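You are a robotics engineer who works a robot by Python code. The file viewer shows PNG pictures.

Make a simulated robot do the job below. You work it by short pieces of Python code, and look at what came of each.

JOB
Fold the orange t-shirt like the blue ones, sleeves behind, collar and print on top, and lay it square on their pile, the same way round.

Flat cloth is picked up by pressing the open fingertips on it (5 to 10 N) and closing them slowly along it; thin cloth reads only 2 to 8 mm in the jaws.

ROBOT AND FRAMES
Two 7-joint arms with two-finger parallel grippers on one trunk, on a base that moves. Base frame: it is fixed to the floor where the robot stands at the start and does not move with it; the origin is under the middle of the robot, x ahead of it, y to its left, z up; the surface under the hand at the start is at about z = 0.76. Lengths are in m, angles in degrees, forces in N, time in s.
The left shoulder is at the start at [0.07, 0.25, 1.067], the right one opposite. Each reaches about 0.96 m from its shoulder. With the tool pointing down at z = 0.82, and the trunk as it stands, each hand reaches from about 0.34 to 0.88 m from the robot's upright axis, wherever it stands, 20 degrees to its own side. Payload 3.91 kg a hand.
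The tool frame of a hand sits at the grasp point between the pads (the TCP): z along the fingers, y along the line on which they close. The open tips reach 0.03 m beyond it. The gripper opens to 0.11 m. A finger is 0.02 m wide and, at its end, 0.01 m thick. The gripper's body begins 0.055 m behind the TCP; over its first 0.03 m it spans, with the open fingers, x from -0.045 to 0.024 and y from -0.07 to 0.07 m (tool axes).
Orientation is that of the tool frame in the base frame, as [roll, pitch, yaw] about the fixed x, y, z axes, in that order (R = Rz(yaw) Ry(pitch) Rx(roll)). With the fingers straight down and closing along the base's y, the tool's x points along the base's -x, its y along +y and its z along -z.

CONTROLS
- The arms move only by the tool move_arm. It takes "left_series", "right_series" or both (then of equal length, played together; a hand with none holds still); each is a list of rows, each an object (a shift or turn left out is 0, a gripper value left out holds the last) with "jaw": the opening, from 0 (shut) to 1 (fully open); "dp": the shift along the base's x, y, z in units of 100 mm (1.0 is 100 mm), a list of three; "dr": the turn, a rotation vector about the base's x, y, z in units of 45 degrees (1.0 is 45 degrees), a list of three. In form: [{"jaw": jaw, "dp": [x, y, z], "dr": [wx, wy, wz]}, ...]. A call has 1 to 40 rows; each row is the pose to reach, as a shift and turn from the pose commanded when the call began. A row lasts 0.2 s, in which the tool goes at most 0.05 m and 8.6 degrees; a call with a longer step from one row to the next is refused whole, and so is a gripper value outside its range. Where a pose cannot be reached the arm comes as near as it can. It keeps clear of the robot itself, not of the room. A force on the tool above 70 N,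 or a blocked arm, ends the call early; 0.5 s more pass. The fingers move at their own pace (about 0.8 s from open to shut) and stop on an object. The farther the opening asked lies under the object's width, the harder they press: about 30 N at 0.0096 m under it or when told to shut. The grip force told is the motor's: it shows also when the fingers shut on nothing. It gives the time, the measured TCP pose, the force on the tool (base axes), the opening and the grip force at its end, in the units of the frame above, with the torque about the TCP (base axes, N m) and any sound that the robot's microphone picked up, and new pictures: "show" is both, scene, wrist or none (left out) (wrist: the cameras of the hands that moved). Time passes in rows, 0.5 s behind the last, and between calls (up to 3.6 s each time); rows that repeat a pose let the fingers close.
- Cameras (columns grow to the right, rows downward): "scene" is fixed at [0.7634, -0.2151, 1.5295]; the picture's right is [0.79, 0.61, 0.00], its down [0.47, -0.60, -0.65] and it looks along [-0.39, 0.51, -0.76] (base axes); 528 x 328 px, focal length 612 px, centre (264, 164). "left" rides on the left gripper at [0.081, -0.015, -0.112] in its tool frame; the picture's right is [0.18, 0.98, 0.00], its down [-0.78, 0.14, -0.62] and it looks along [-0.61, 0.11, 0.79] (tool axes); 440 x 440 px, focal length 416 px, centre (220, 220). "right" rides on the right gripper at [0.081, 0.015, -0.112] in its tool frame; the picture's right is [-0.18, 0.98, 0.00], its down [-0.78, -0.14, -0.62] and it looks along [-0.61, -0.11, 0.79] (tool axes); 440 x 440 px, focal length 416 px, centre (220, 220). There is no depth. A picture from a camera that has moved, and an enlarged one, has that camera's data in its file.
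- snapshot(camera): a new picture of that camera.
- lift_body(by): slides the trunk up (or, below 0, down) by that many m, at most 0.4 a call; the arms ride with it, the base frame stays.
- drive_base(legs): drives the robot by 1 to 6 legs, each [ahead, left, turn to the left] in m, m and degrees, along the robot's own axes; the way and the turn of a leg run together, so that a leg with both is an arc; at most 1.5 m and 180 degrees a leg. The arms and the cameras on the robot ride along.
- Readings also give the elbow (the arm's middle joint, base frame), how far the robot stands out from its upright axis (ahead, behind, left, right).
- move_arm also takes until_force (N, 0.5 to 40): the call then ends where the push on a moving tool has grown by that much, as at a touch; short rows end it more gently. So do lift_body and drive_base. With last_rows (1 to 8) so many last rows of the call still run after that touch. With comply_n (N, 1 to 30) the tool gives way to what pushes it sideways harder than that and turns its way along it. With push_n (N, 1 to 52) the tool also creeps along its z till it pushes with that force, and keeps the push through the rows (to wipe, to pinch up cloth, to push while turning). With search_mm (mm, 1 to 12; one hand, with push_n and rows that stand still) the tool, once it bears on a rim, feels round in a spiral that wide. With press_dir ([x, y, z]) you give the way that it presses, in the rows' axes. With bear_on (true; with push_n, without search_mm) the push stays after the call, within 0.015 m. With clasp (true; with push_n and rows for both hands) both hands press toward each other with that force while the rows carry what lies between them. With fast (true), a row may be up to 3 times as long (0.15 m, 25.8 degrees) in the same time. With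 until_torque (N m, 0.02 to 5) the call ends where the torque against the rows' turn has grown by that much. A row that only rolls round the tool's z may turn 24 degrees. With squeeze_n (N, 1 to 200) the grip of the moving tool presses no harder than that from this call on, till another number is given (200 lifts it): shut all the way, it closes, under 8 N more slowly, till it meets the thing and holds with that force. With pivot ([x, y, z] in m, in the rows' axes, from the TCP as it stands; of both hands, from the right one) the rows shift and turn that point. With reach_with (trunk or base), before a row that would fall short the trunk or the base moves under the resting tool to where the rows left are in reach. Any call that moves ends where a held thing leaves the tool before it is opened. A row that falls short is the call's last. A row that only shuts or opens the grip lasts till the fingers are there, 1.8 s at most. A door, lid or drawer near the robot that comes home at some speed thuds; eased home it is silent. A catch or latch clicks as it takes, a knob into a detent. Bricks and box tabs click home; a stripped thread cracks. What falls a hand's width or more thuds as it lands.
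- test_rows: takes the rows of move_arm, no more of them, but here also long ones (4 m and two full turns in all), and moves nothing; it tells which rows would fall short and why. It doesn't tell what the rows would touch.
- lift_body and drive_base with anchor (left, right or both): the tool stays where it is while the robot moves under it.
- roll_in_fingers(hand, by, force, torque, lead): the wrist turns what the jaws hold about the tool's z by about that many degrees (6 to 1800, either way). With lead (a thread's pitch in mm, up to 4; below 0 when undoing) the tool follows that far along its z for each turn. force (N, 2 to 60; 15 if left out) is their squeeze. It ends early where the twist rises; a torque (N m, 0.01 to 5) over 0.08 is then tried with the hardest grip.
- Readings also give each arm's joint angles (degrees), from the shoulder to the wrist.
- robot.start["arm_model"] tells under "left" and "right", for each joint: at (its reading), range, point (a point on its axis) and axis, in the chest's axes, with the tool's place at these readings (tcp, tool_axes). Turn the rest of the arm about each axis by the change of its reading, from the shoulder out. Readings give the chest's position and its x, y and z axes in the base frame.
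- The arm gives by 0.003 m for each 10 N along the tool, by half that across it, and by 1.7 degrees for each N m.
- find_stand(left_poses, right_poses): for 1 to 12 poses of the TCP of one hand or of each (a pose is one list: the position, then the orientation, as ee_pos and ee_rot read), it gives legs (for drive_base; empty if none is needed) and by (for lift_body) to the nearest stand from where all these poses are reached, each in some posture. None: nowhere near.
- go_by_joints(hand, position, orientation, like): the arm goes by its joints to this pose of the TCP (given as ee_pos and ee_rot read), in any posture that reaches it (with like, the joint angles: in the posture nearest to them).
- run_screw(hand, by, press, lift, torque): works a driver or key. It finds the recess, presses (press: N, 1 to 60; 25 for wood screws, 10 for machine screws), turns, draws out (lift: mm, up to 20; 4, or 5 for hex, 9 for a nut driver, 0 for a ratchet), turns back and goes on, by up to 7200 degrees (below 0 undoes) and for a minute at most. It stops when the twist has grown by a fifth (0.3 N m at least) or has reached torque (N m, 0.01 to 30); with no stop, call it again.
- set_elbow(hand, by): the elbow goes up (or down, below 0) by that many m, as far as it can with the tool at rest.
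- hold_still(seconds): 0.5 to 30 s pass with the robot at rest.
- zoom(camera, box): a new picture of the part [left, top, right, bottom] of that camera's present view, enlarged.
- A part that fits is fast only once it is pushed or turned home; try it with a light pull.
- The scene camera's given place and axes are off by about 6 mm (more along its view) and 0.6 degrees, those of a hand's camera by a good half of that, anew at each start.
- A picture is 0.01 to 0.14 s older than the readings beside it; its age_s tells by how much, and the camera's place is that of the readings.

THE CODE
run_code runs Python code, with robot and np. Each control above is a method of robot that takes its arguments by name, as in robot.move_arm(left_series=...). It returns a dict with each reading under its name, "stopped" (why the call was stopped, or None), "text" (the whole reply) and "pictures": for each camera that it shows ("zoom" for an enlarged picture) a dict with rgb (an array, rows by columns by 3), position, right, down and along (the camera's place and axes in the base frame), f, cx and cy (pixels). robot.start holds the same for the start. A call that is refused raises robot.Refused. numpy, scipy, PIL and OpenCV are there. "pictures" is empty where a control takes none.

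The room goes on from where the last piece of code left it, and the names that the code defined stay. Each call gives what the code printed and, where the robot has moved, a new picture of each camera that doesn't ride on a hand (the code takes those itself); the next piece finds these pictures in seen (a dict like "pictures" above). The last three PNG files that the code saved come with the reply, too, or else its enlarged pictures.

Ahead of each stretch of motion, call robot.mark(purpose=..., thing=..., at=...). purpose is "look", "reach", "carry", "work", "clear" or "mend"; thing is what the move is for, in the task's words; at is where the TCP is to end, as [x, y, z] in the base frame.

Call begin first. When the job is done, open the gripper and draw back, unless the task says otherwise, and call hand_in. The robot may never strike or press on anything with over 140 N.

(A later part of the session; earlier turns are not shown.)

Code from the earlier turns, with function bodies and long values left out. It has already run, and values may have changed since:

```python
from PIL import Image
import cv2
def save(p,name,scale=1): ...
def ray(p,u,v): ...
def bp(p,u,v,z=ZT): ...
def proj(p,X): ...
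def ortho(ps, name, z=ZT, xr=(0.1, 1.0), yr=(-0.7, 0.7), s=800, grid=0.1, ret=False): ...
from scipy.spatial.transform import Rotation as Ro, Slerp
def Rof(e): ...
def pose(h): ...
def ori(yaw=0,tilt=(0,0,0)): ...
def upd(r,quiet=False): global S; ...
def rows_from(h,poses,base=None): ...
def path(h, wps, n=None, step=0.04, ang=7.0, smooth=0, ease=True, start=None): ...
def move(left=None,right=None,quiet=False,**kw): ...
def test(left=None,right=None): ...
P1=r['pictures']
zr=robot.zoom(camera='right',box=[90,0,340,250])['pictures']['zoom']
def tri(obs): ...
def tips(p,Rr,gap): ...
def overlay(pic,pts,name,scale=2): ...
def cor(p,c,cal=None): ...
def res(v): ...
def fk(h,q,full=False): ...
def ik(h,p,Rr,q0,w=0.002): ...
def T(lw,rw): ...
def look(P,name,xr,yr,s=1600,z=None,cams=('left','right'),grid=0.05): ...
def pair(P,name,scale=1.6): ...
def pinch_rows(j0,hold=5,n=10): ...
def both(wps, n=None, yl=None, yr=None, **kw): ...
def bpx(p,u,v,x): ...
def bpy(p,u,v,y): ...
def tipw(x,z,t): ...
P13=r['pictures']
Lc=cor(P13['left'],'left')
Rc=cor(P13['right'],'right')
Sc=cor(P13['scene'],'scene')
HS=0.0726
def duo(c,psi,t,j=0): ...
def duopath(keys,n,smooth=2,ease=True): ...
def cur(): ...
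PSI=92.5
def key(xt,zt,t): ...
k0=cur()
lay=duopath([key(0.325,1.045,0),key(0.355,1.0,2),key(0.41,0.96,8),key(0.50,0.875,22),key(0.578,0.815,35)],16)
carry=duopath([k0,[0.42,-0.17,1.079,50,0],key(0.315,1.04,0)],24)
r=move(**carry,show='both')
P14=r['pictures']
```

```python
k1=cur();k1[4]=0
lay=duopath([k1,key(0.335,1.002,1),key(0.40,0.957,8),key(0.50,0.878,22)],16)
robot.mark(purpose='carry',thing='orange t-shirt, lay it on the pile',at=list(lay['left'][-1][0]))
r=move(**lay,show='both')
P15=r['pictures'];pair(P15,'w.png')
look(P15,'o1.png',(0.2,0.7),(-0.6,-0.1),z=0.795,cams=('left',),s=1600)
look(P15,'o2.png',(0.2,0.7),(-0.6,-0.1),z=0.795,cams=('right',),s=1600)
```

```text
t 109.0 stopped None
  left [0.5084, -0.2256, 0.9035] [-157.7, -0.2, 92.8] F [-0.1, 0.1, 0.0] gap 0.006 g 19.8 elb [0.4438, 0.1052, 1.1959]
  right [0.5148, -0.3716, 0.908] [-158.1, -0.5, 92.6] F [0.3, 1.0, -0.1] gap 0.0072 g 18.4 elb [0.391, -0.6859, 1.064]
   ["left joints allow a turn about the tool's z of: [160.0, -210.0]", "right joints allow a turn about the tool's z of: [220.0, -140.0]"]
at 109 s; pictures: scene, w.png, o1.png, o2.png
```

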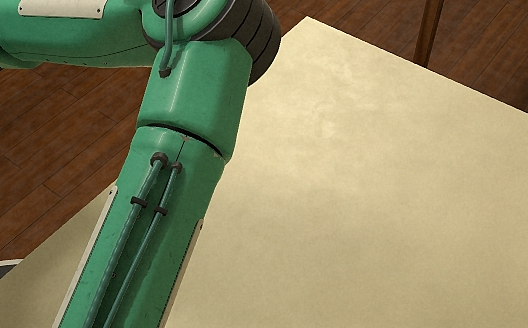

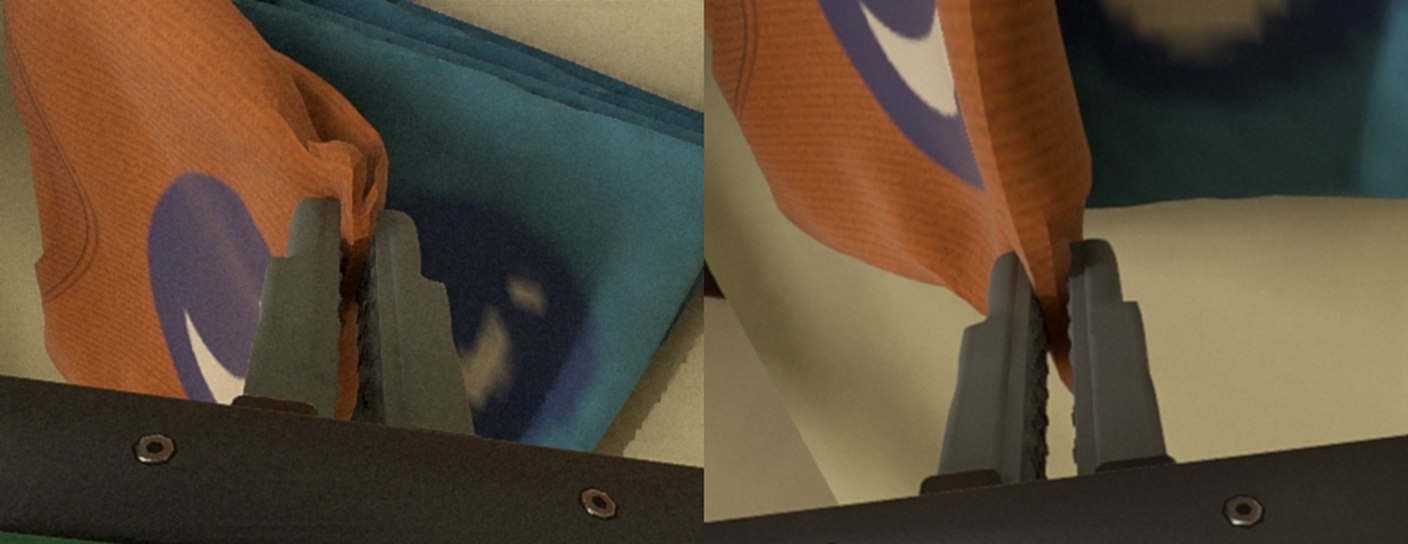

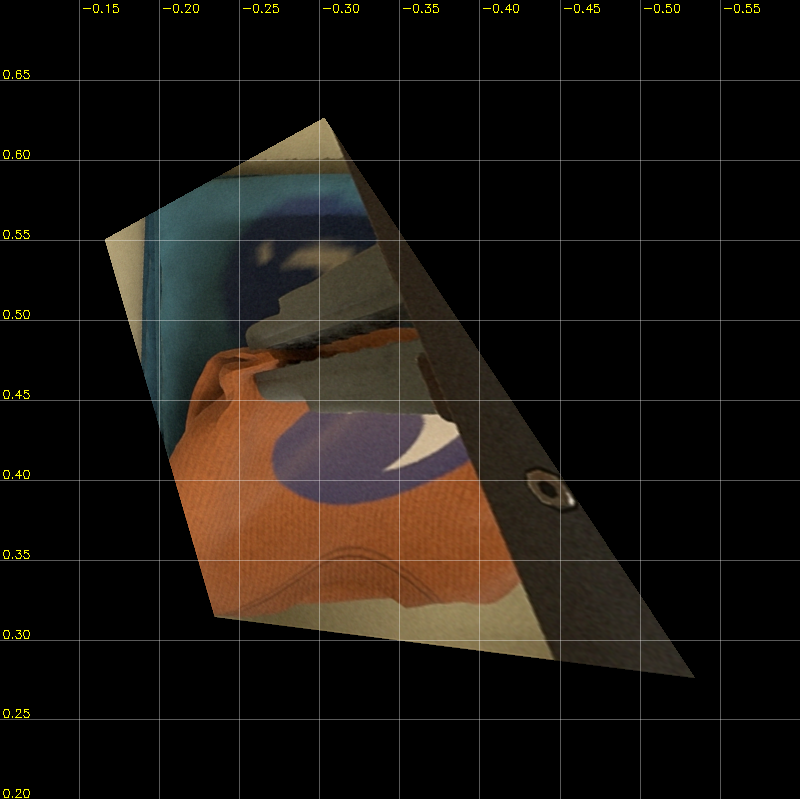

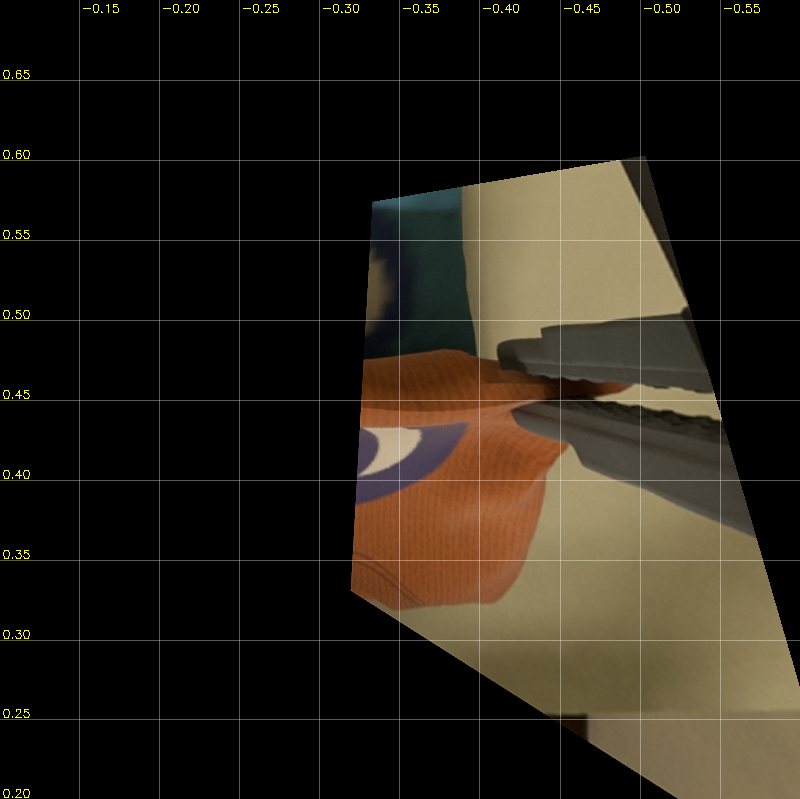

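```python
k2=cur()
lay=duopath([k2,key(0.545,0.843,30),key(0.575,0.815,36)],11)
t=test(**lay)
robot.mark(purpose='carry',thing='orange t-shirt, lay it on the pile',at=list(lay['left'][-1][0]))
r=move(**lay,show='both')
P16=r['pictures'];pair(P16,'w.png')
look(P16,'o1.png',(0.25,0.7),(-0.55,-0.1),z=0.808,cams=('left',),s=1800)
look(P16,'o2.png',(0.25,0.7),(-0.55,-0.1),z=0.808,cams=('right',),s=1800)
```

```text
every row is in reach
t 112.6 stopped None
  left [0.5892, -0.2232, 0.8374] [-144.3, -0.1, 92.6] F [-0.3, 0.0, 0.2] gap 0.006 g 20.1 elb [0.4689, 0.0548, 1.104]
  right [0.5962, -0.3678, 0.8407] [-144.3, -0.2, 92.7] F [0.7, 1.4, 0.4] gap 0.0072 g 18.7 elb [0.4349, -0.6101, 1.067]
   ["left joints allow a turn about the tool's z of: [140.0, -220.0]", "right joints allow a turn about the tool's z of: [230.0, -130.0]"]
at 113 s; pictures: scene, w.png, o1.png, o2.png
```

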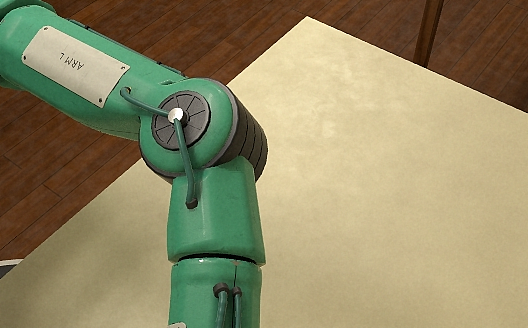

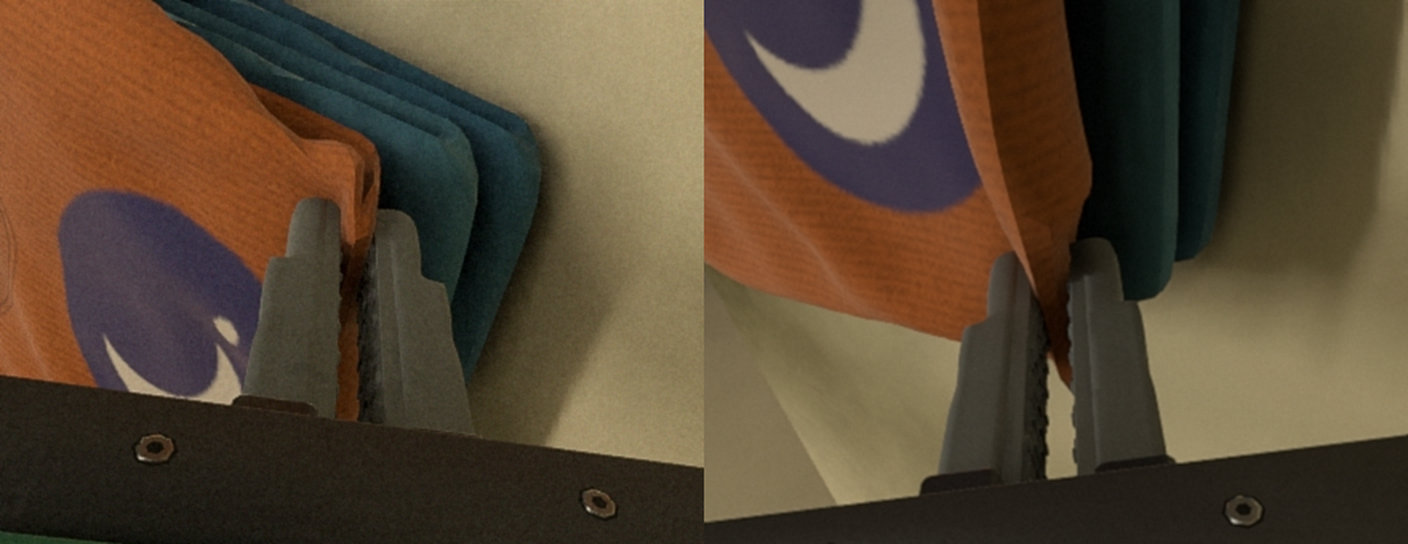

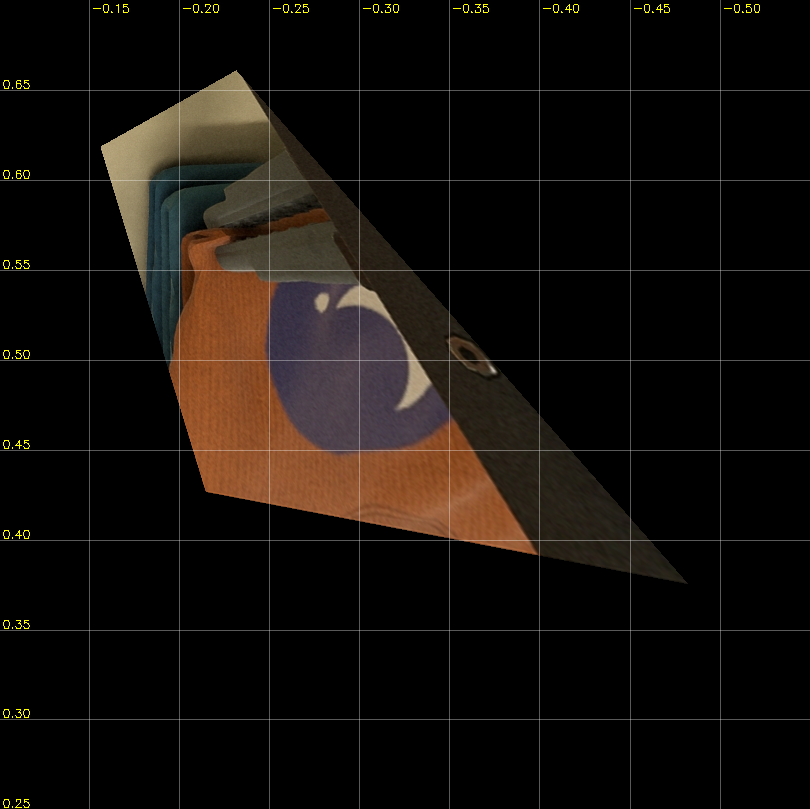

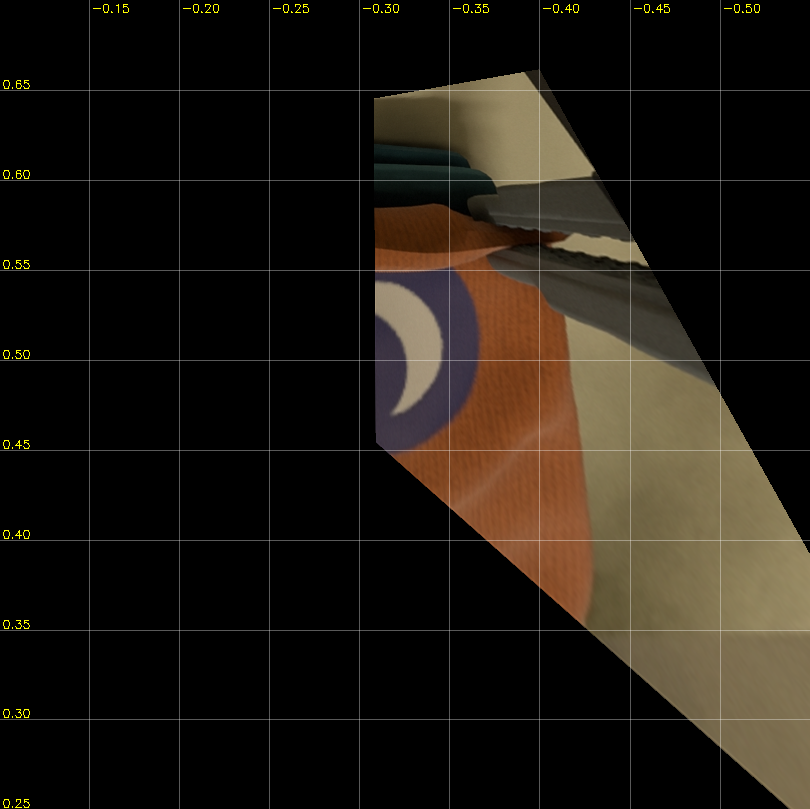

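```python
Lc=cor(P16['left'],'left');Rc=cor(P16['right'],'right')
X,e=tri([(Lc,104/1.6,335/1.6),(Rc,43/1.6,31/1.6)]);print('moon tip',X,e)
print('blue moon tip',bp(cor(zr,'right'),432/2,492/2,0.789))
for z in(0.808,0.815,0.822):
    print(z,'dot',bp(Lc,227/1.6,330/1.6,z),'Ledge',bp(Lc,152/1.6,0,z),bp(Lc,245/1.6,82/1.6,z),'Redge',bp(Rc,0,262/1.6,z),bp(Rc,255/1.6,341/1.6,z))
print('pile top corner L',bp(Lc,462/1.6,140/1.6,0.783),'bottom',bp(Lc,533/1.6,130/1.6,0.768),'R',bp(Rc,(1165-704)/1.6,293/1.6,0.783))
z2=robot.zoom(camera='left',box=[0,0,260,260])['pictures']['zoom'];save(z2,'z2.png',2)
z3=robot.zoom(camera='right',box=[0,0,300,300])['pictures']['zoom'];save(z3,'z3.png',2)
```

```text
moon tip [ 0.4765 -0.3156  0.8113] [0.0001 0.0001]
blue moon tip [ 0.4867 -0.3109  0.789 ]
0.808 dot [ 0.5322 -0.2788  0.808 ] Ledge [ 0.4944 -0.1936  0.808 ] [ 0.5281 -0.202   0.808 ] Redge [ 0.3515 -0.4246  0.808 ] [ 0.5239 -0.4134  0.808 ]
0.815 dot [ 0.538  -0.2714  0.815 ] Ledge [ 0.5023 -0.1909  0.815 ] [ 0.5341 -0.1988  0.815 ] Redge [ 0.371  -0.4156  0.815 ] [ 0.5328 -0.4051  0.815 ]
0.822 dot [ 0.5438 -0.264   0.822 ] Ledge [ 0.5102 -0.1881  0.822 ] [ 0.5402 -0.1957  0.822 ] Redge [ 0.3906 -0.4067  0.822 ] [ 0.5417 -0.3969  0.822 ]
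pile top corner L [ 0.5776 -0.2014  0.783 ] bottom [ 0.589 -0.197  0.768] R [ 0.5895 -0.3909  0.783 ]
at 113 s; pictures: z2.png, z3.png
```

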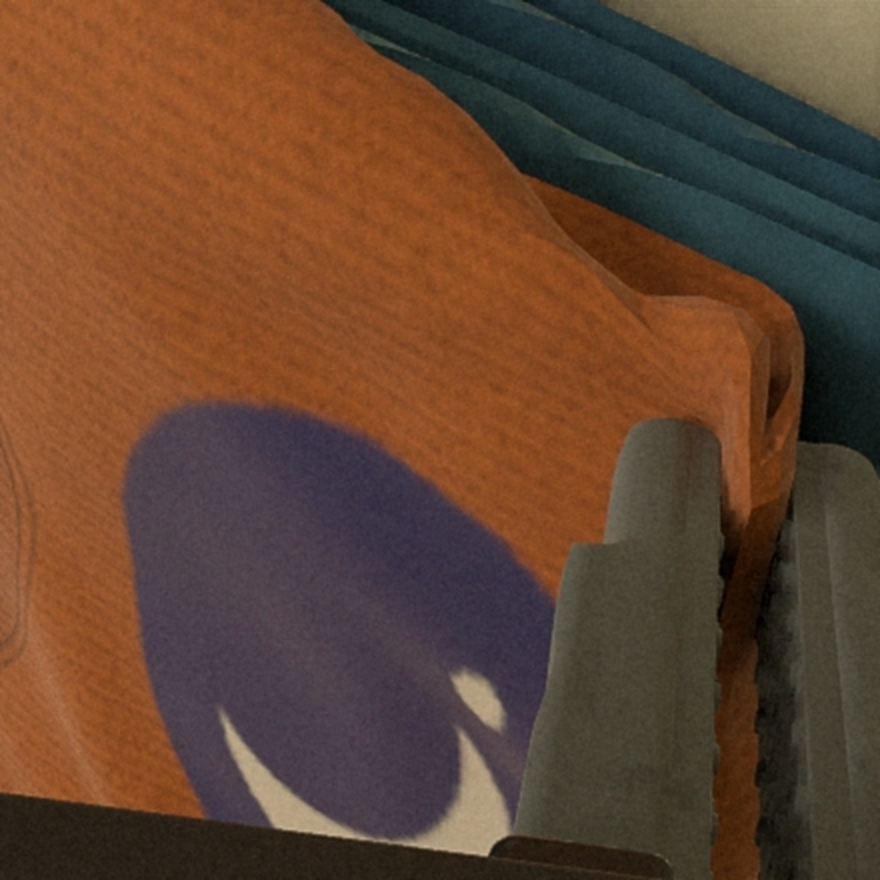

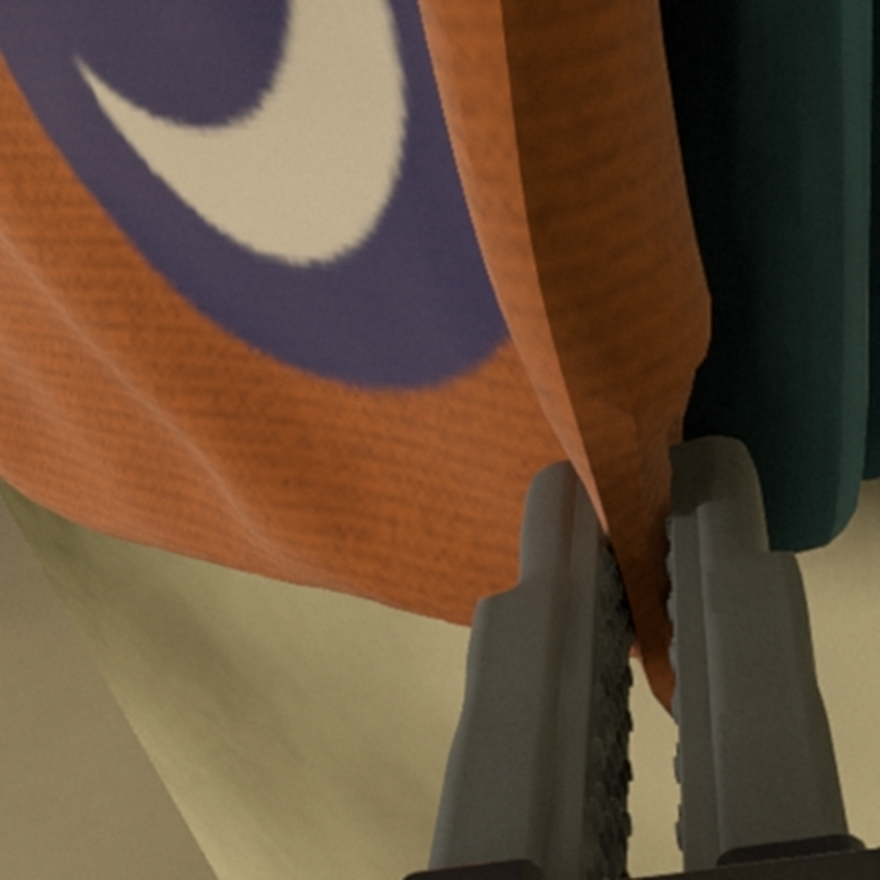

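```python
k3=cur();k4=key(0.583,0.810,40);k4[1]+=0.003
lay=duopath([k3,k4],4,smooth=0,ease=False)
J3=0.028/0.11
def rel(p):
    b=np.array([0.036,0.0015,0.032]);return [(p[0]+b*f,p[1],J3) for f in(0.0,0.02,0.05,0.1,0.3,0.6,0.85,1.0)]
rl,rr=rel(lay['left'][-1]),rel(lay['right'][-1])
t=test(left=lay['left']+rl,right=lay['right']+rr)
if 'every row' in t['text']:
    robot.mark(purpose='carry',thing='orange t-shirt, set it square on the pile',at=list(lay['left'][-1][0]))
    r=move(**lay)
    robot.mark(purpose='clear',thing='orange t-shirt',at=list(rl[-1][0]))
    r=move(left=rl,right=rr,show='both')
    P17=r['pictures'];pair(P17,'w.png')
    look(P17,'o1.png',(0.25,0.7),(-0.55,-0.1),z=0.808,cams=('left',),s=1800)
    look(P17,'o2.png',(0.25,0.7),(-0.55,-0.1),z=0.808,cams=('right',),s=1800)
```

```text
every row is in reach
t 113.9 stopped None
  left [0.5985, -0.2191, 0.8318] [-139.7, -0.5, 93.0] F [-0.7, -0.1, 1.2] gap 0.006 g 19.9 elb [0.47, 0.0419, 1.0859]
  right [0.6056, -0.364, 0.8359] [-139.7, 0.0, 93.0] F [0.8, 1.2, 1.0] gap 0.0072 g 18.0 elb [0.4451, -0.586, 1.0691]
   ["left joints allow a turn about the tool's z of: [140.0, -220.0]", "right joints allow a turn about the tool's z of: [240.0, -120.0]"]
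t 116.0 stopped None
  left [0.6364, -0.2179, 0.8631] [-140.1, 0.1, 92.5] F [0.3, 0.2, 0.3] gap 0.028 g 0.2 elb [0.4682, 0.0141, 1.086]
  right [0.6415, -0.3625, 0.8669] [-140.0, -0.3, 92.5] F [1.2, 1.5, 0.1] gap 0.0282 g 0.0 elb [0.454, -0.556, 1.09]
   ["left joints allow a turn about the tool's z of: [130.0, -220.0]", "right joints allow a turn about the tool's z of: [240.0, -120.0]"]
at 116 s; pictures: scene, w.png, o1.png, o2.png
```

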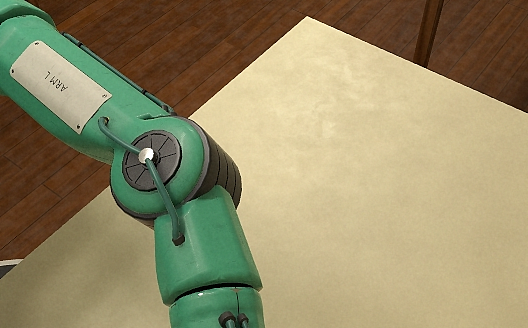

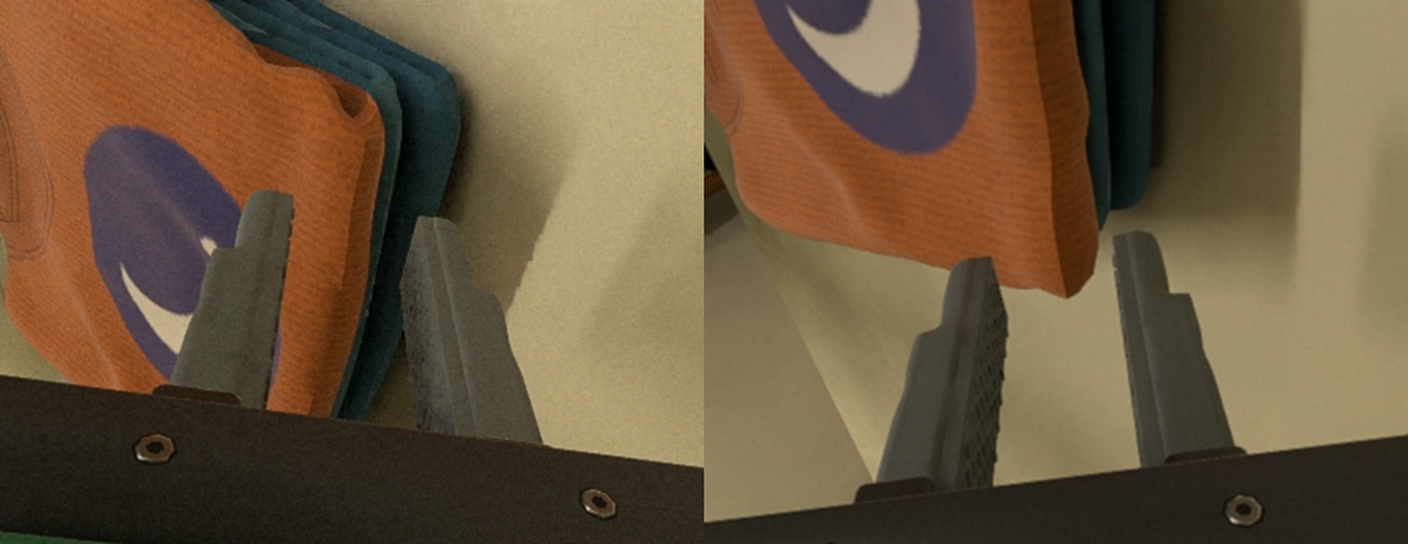

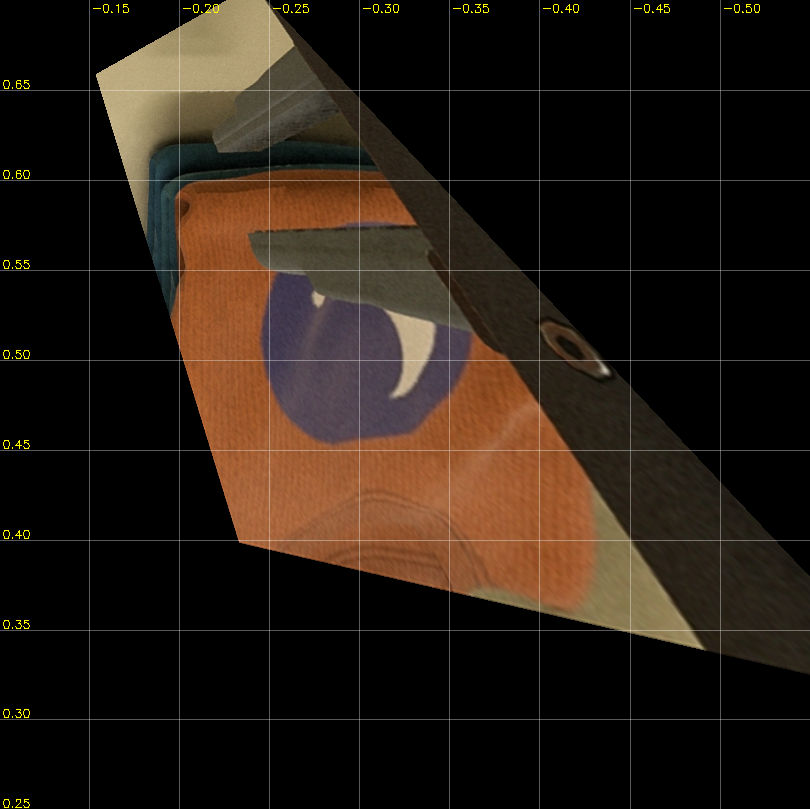

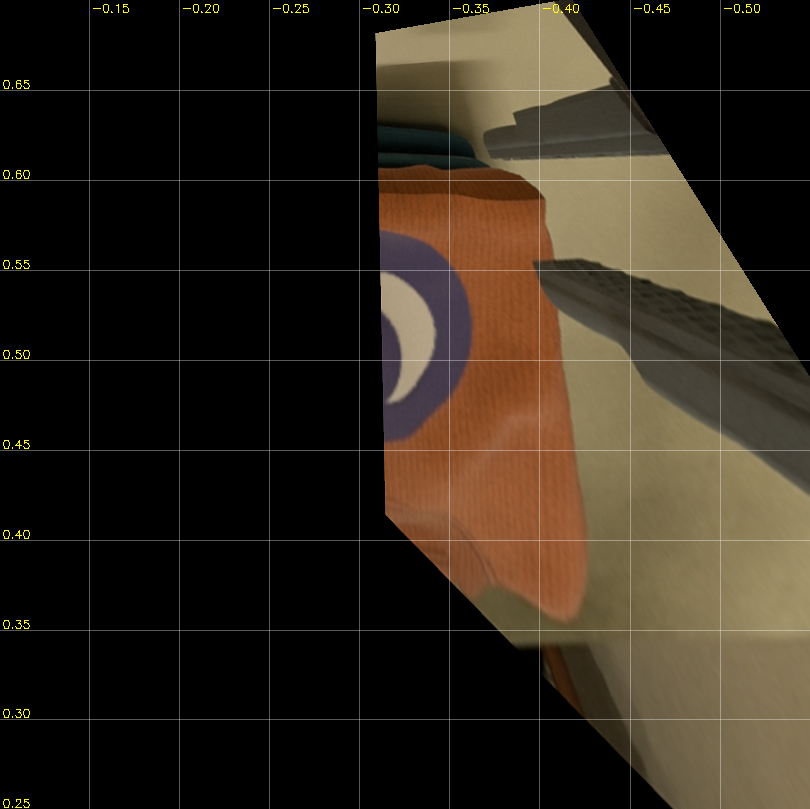

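```python
al=path('left',[([0.625,-0.19,0.93],ori(-88,(0,25,0)),1.0),([0.49,-0.02,1.07],ori(-88),1.0)],n=16,smooth=2)
ar=path('right',[([0.63,-0.365,0.94],ori(-80,(0,30,0)),1.0),([0.45,-0.30,1.12],ori(0,(0,15,0)),1.0)],n=18,smooth=2)
al=al+[al[-1]]*2
t=test(left=al,right=ar)
if 'every row' in t['text']:
    robot.mark(purpose='clear',thing='orange t-shirt',at=[0.45,-0.30,1.12])
    r=move(left=al,right=ar,show='both')
    P18=r['pictures'];pair(P18,'w.png')
    zf=robot.zoom(camera='right',box=[95,0,365,270])['pictures']['zoom'];save(zf,'z2.png',2)
    look(P18,'o2.png',(0.3,0.7),(-0.5,-0.1),z=0.808,cams=('right',),s=2000)
```

```text
every row is in reach
t 120.6 stopped None
  left [0.4892, -0.0199, 1.0695] [-179.9, 0.0, 92.3] F [0.1, 0.0, 0.0] gap 0.11 g 0.1 elb [0.2959, 0.2979, 1.284]
  right [0.4498, -0.2996, 1.1197] [-179.9, -15.0, -179.9] F [0.2, 0.7, 0.0] gap 0.1094 g 0.1 elb [0.3831, -0.6421, 1.216]
   ["left joints allow a turn about the tool's z of: [150.0, -210.0]", "right joints allow a turn about the tool's z of: [310.0, -70.0]"]
at 121 s; pictures: scene, w.png, z2.png, o2.png
```

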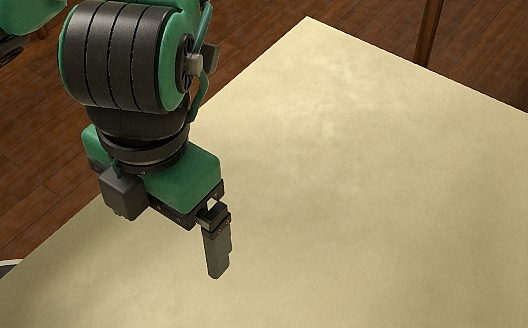

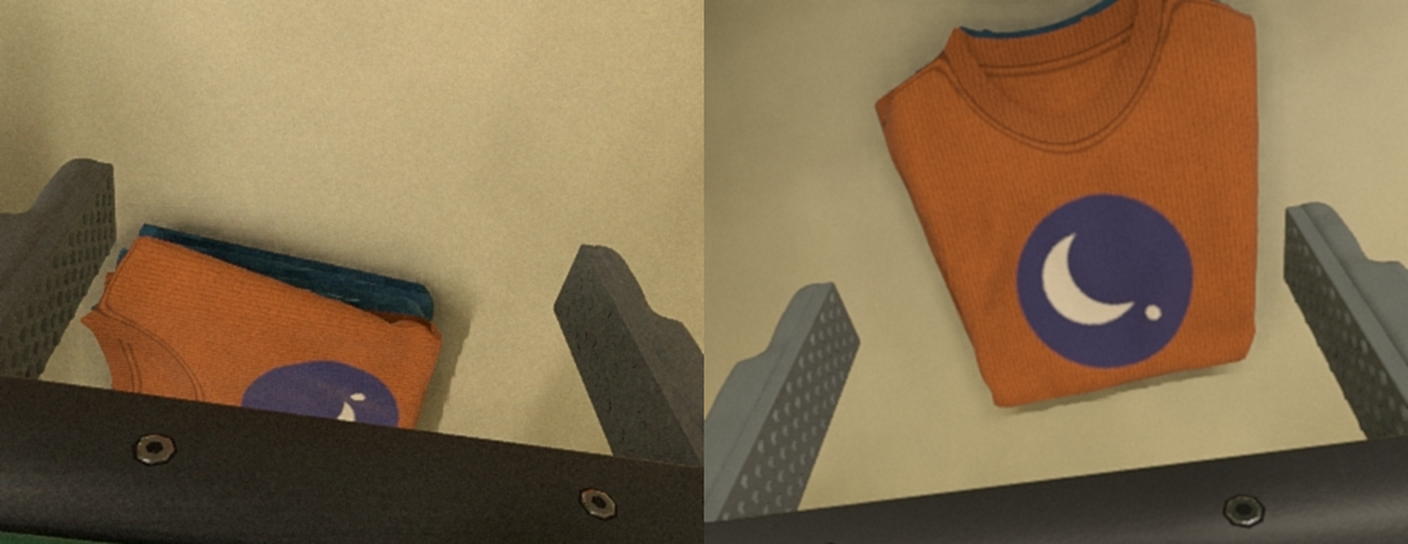

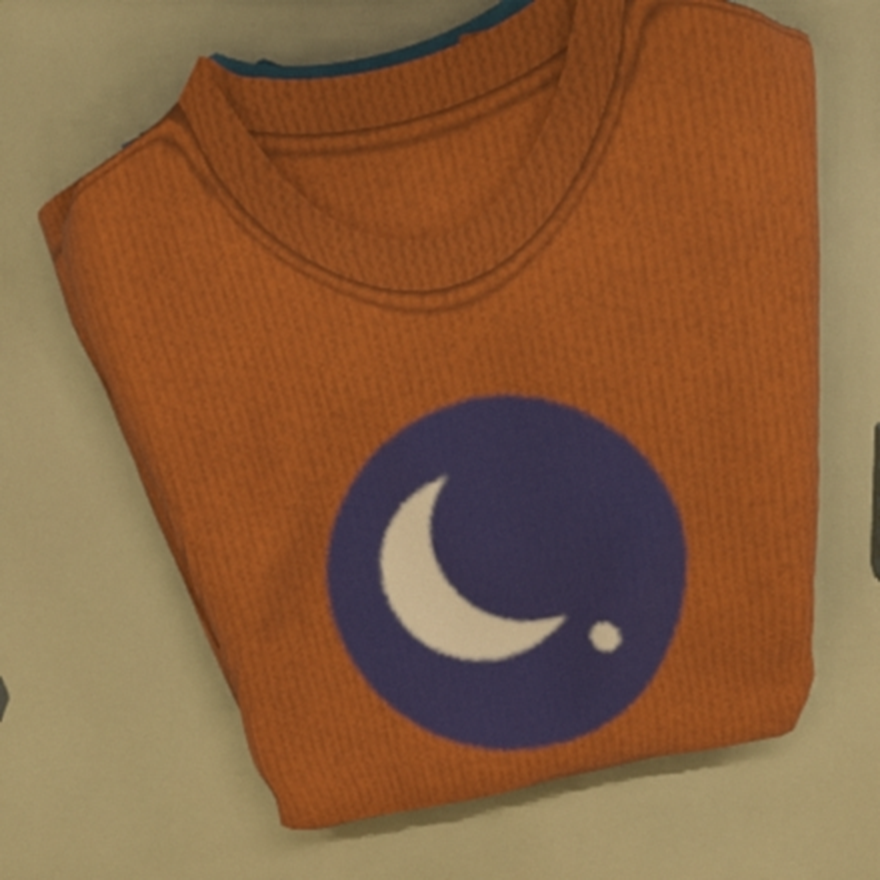

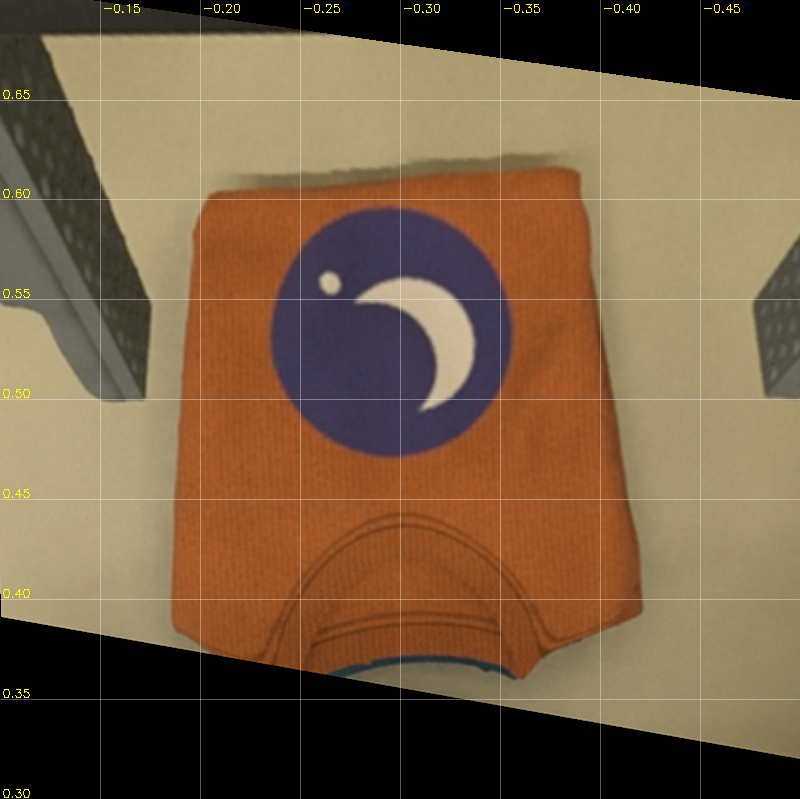

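```python
zl2=robot.zoom(camera='left',box=[40,90,300,300])['pictures']['zoom'];save(zl2,'z1.png',2)
Lc=cor(P18['left'],'left');Zc=cor(zf,'right')
print('dot',tri([(Lc,358/1.6,397/1.6),(Zc,605/2,637/2)]))
print('shoulder L',tri([(Lc,139/1.6,237/1.6),(Zc,810/2,37/2)]))
print('fold corner L',tri([(Lc,441/1.6,336/1.6),(Zc,792/2,734/2)]))
print('shoulder R',tri([(cor(P17['right'],'right'),(745-704)/1.6,205/1.6),(Zc,45/2,213/2)]))
def mask(p,z,kind):
    raw=ortho([p],'tmp.png',z=z,xr=(0.3,0.7),yr=(-0.5,-0.1),s=2000,grid=0,ret=True)
    h=cv2.cvtColor(raw,cv2.COLOR_RGB2HSV)
    m=((h[...,0]<14)&(h[...,1]>140)&(h[...,2]>50)) if kind=='o' else ((h[...,0]>80)&(h[...,0]<110)&(h[...,1]>60))
    c=max(cv2.findContours(cv2.morphologyEx(m.astype('uint8'),cv2.MORPH_CLOSE,np.ones((9,9))),cv2.RETR_EXTERNAL,cv2.CHAIN_APPROX_NONE)[0],key=cv2.contourArea)
    M=cv2.moments(c);rc=cv2.minAreaRect(c)
    print(kind,'centre',0.7-M['m01']/M['m00']/2000,-0.1-M['m10']/M['m00']/2000,'area',M['m00']/4e6,'rect',np.array(rc[1])/2000,rc[2]);return raw,c
ro,co=mask(cor(P18['right'],'right'),0.81,'o');rb,cb=mask(cor(P1['right'],'right'),0.785,'b')
cv2.drawContours(ro,[cb],-1,(0,255,255),1);Image.fromarray(ro).save('o2.png')
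import os;os.remove('tmp.png')
```

```text
dot (array([ 0.5501, -0.2652,  0.8197]), array([0.0037, 0.0037]))
shoulder L (array([ 0.3828, -0.1821,  0.7918]), array([0.0026, 0.0026]))
fold corner L (array([ 0.5973, -0.2052,  0.8106]), array([0.0052, 0.0052]))
shoulder R (array([ 0.3927, -0.4092,  0.8224]), array([0.0053, 0.0053]))
o centre 0.4862815827982974 -0.2990769667572081 area 0.050483375 rect [0.2529 0.2333] 86.79051971435547
b centre 0.481005504287638 -0.29953638480718575 area 0.045052 rect [0.2433 0.2069] 87.17981719970703
at 121 s; pictures: z1.png, o2.png
```

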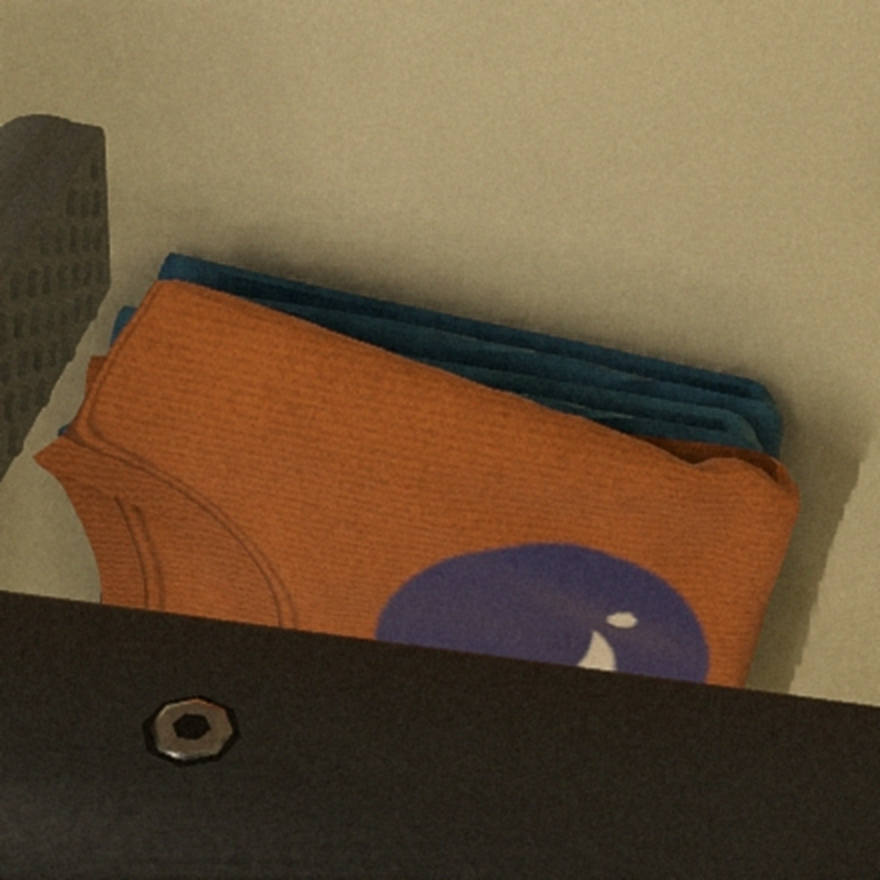

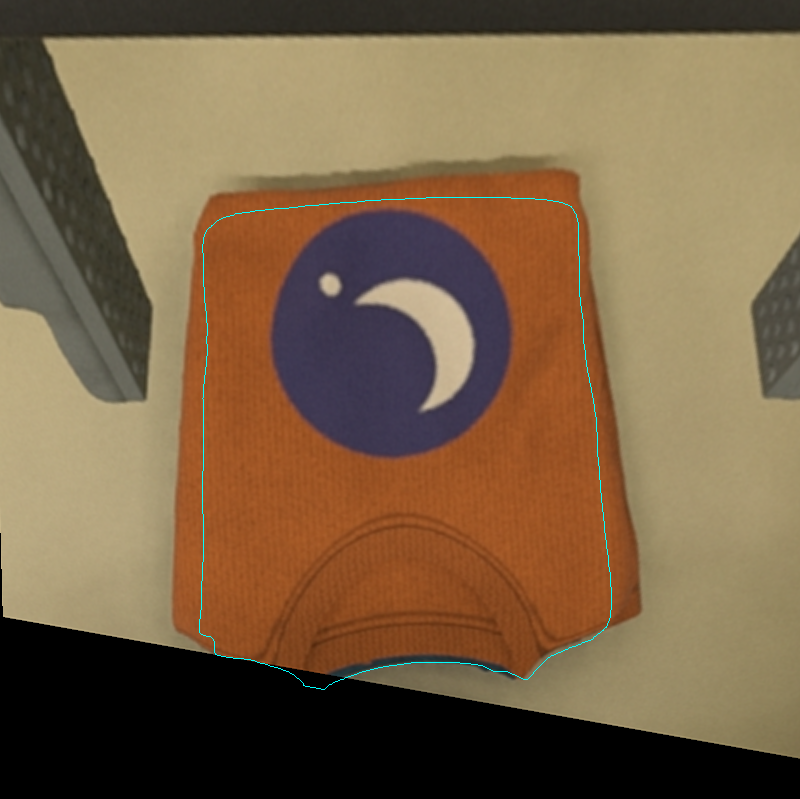

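Request:
hand_in()

```text
Handed in.
```

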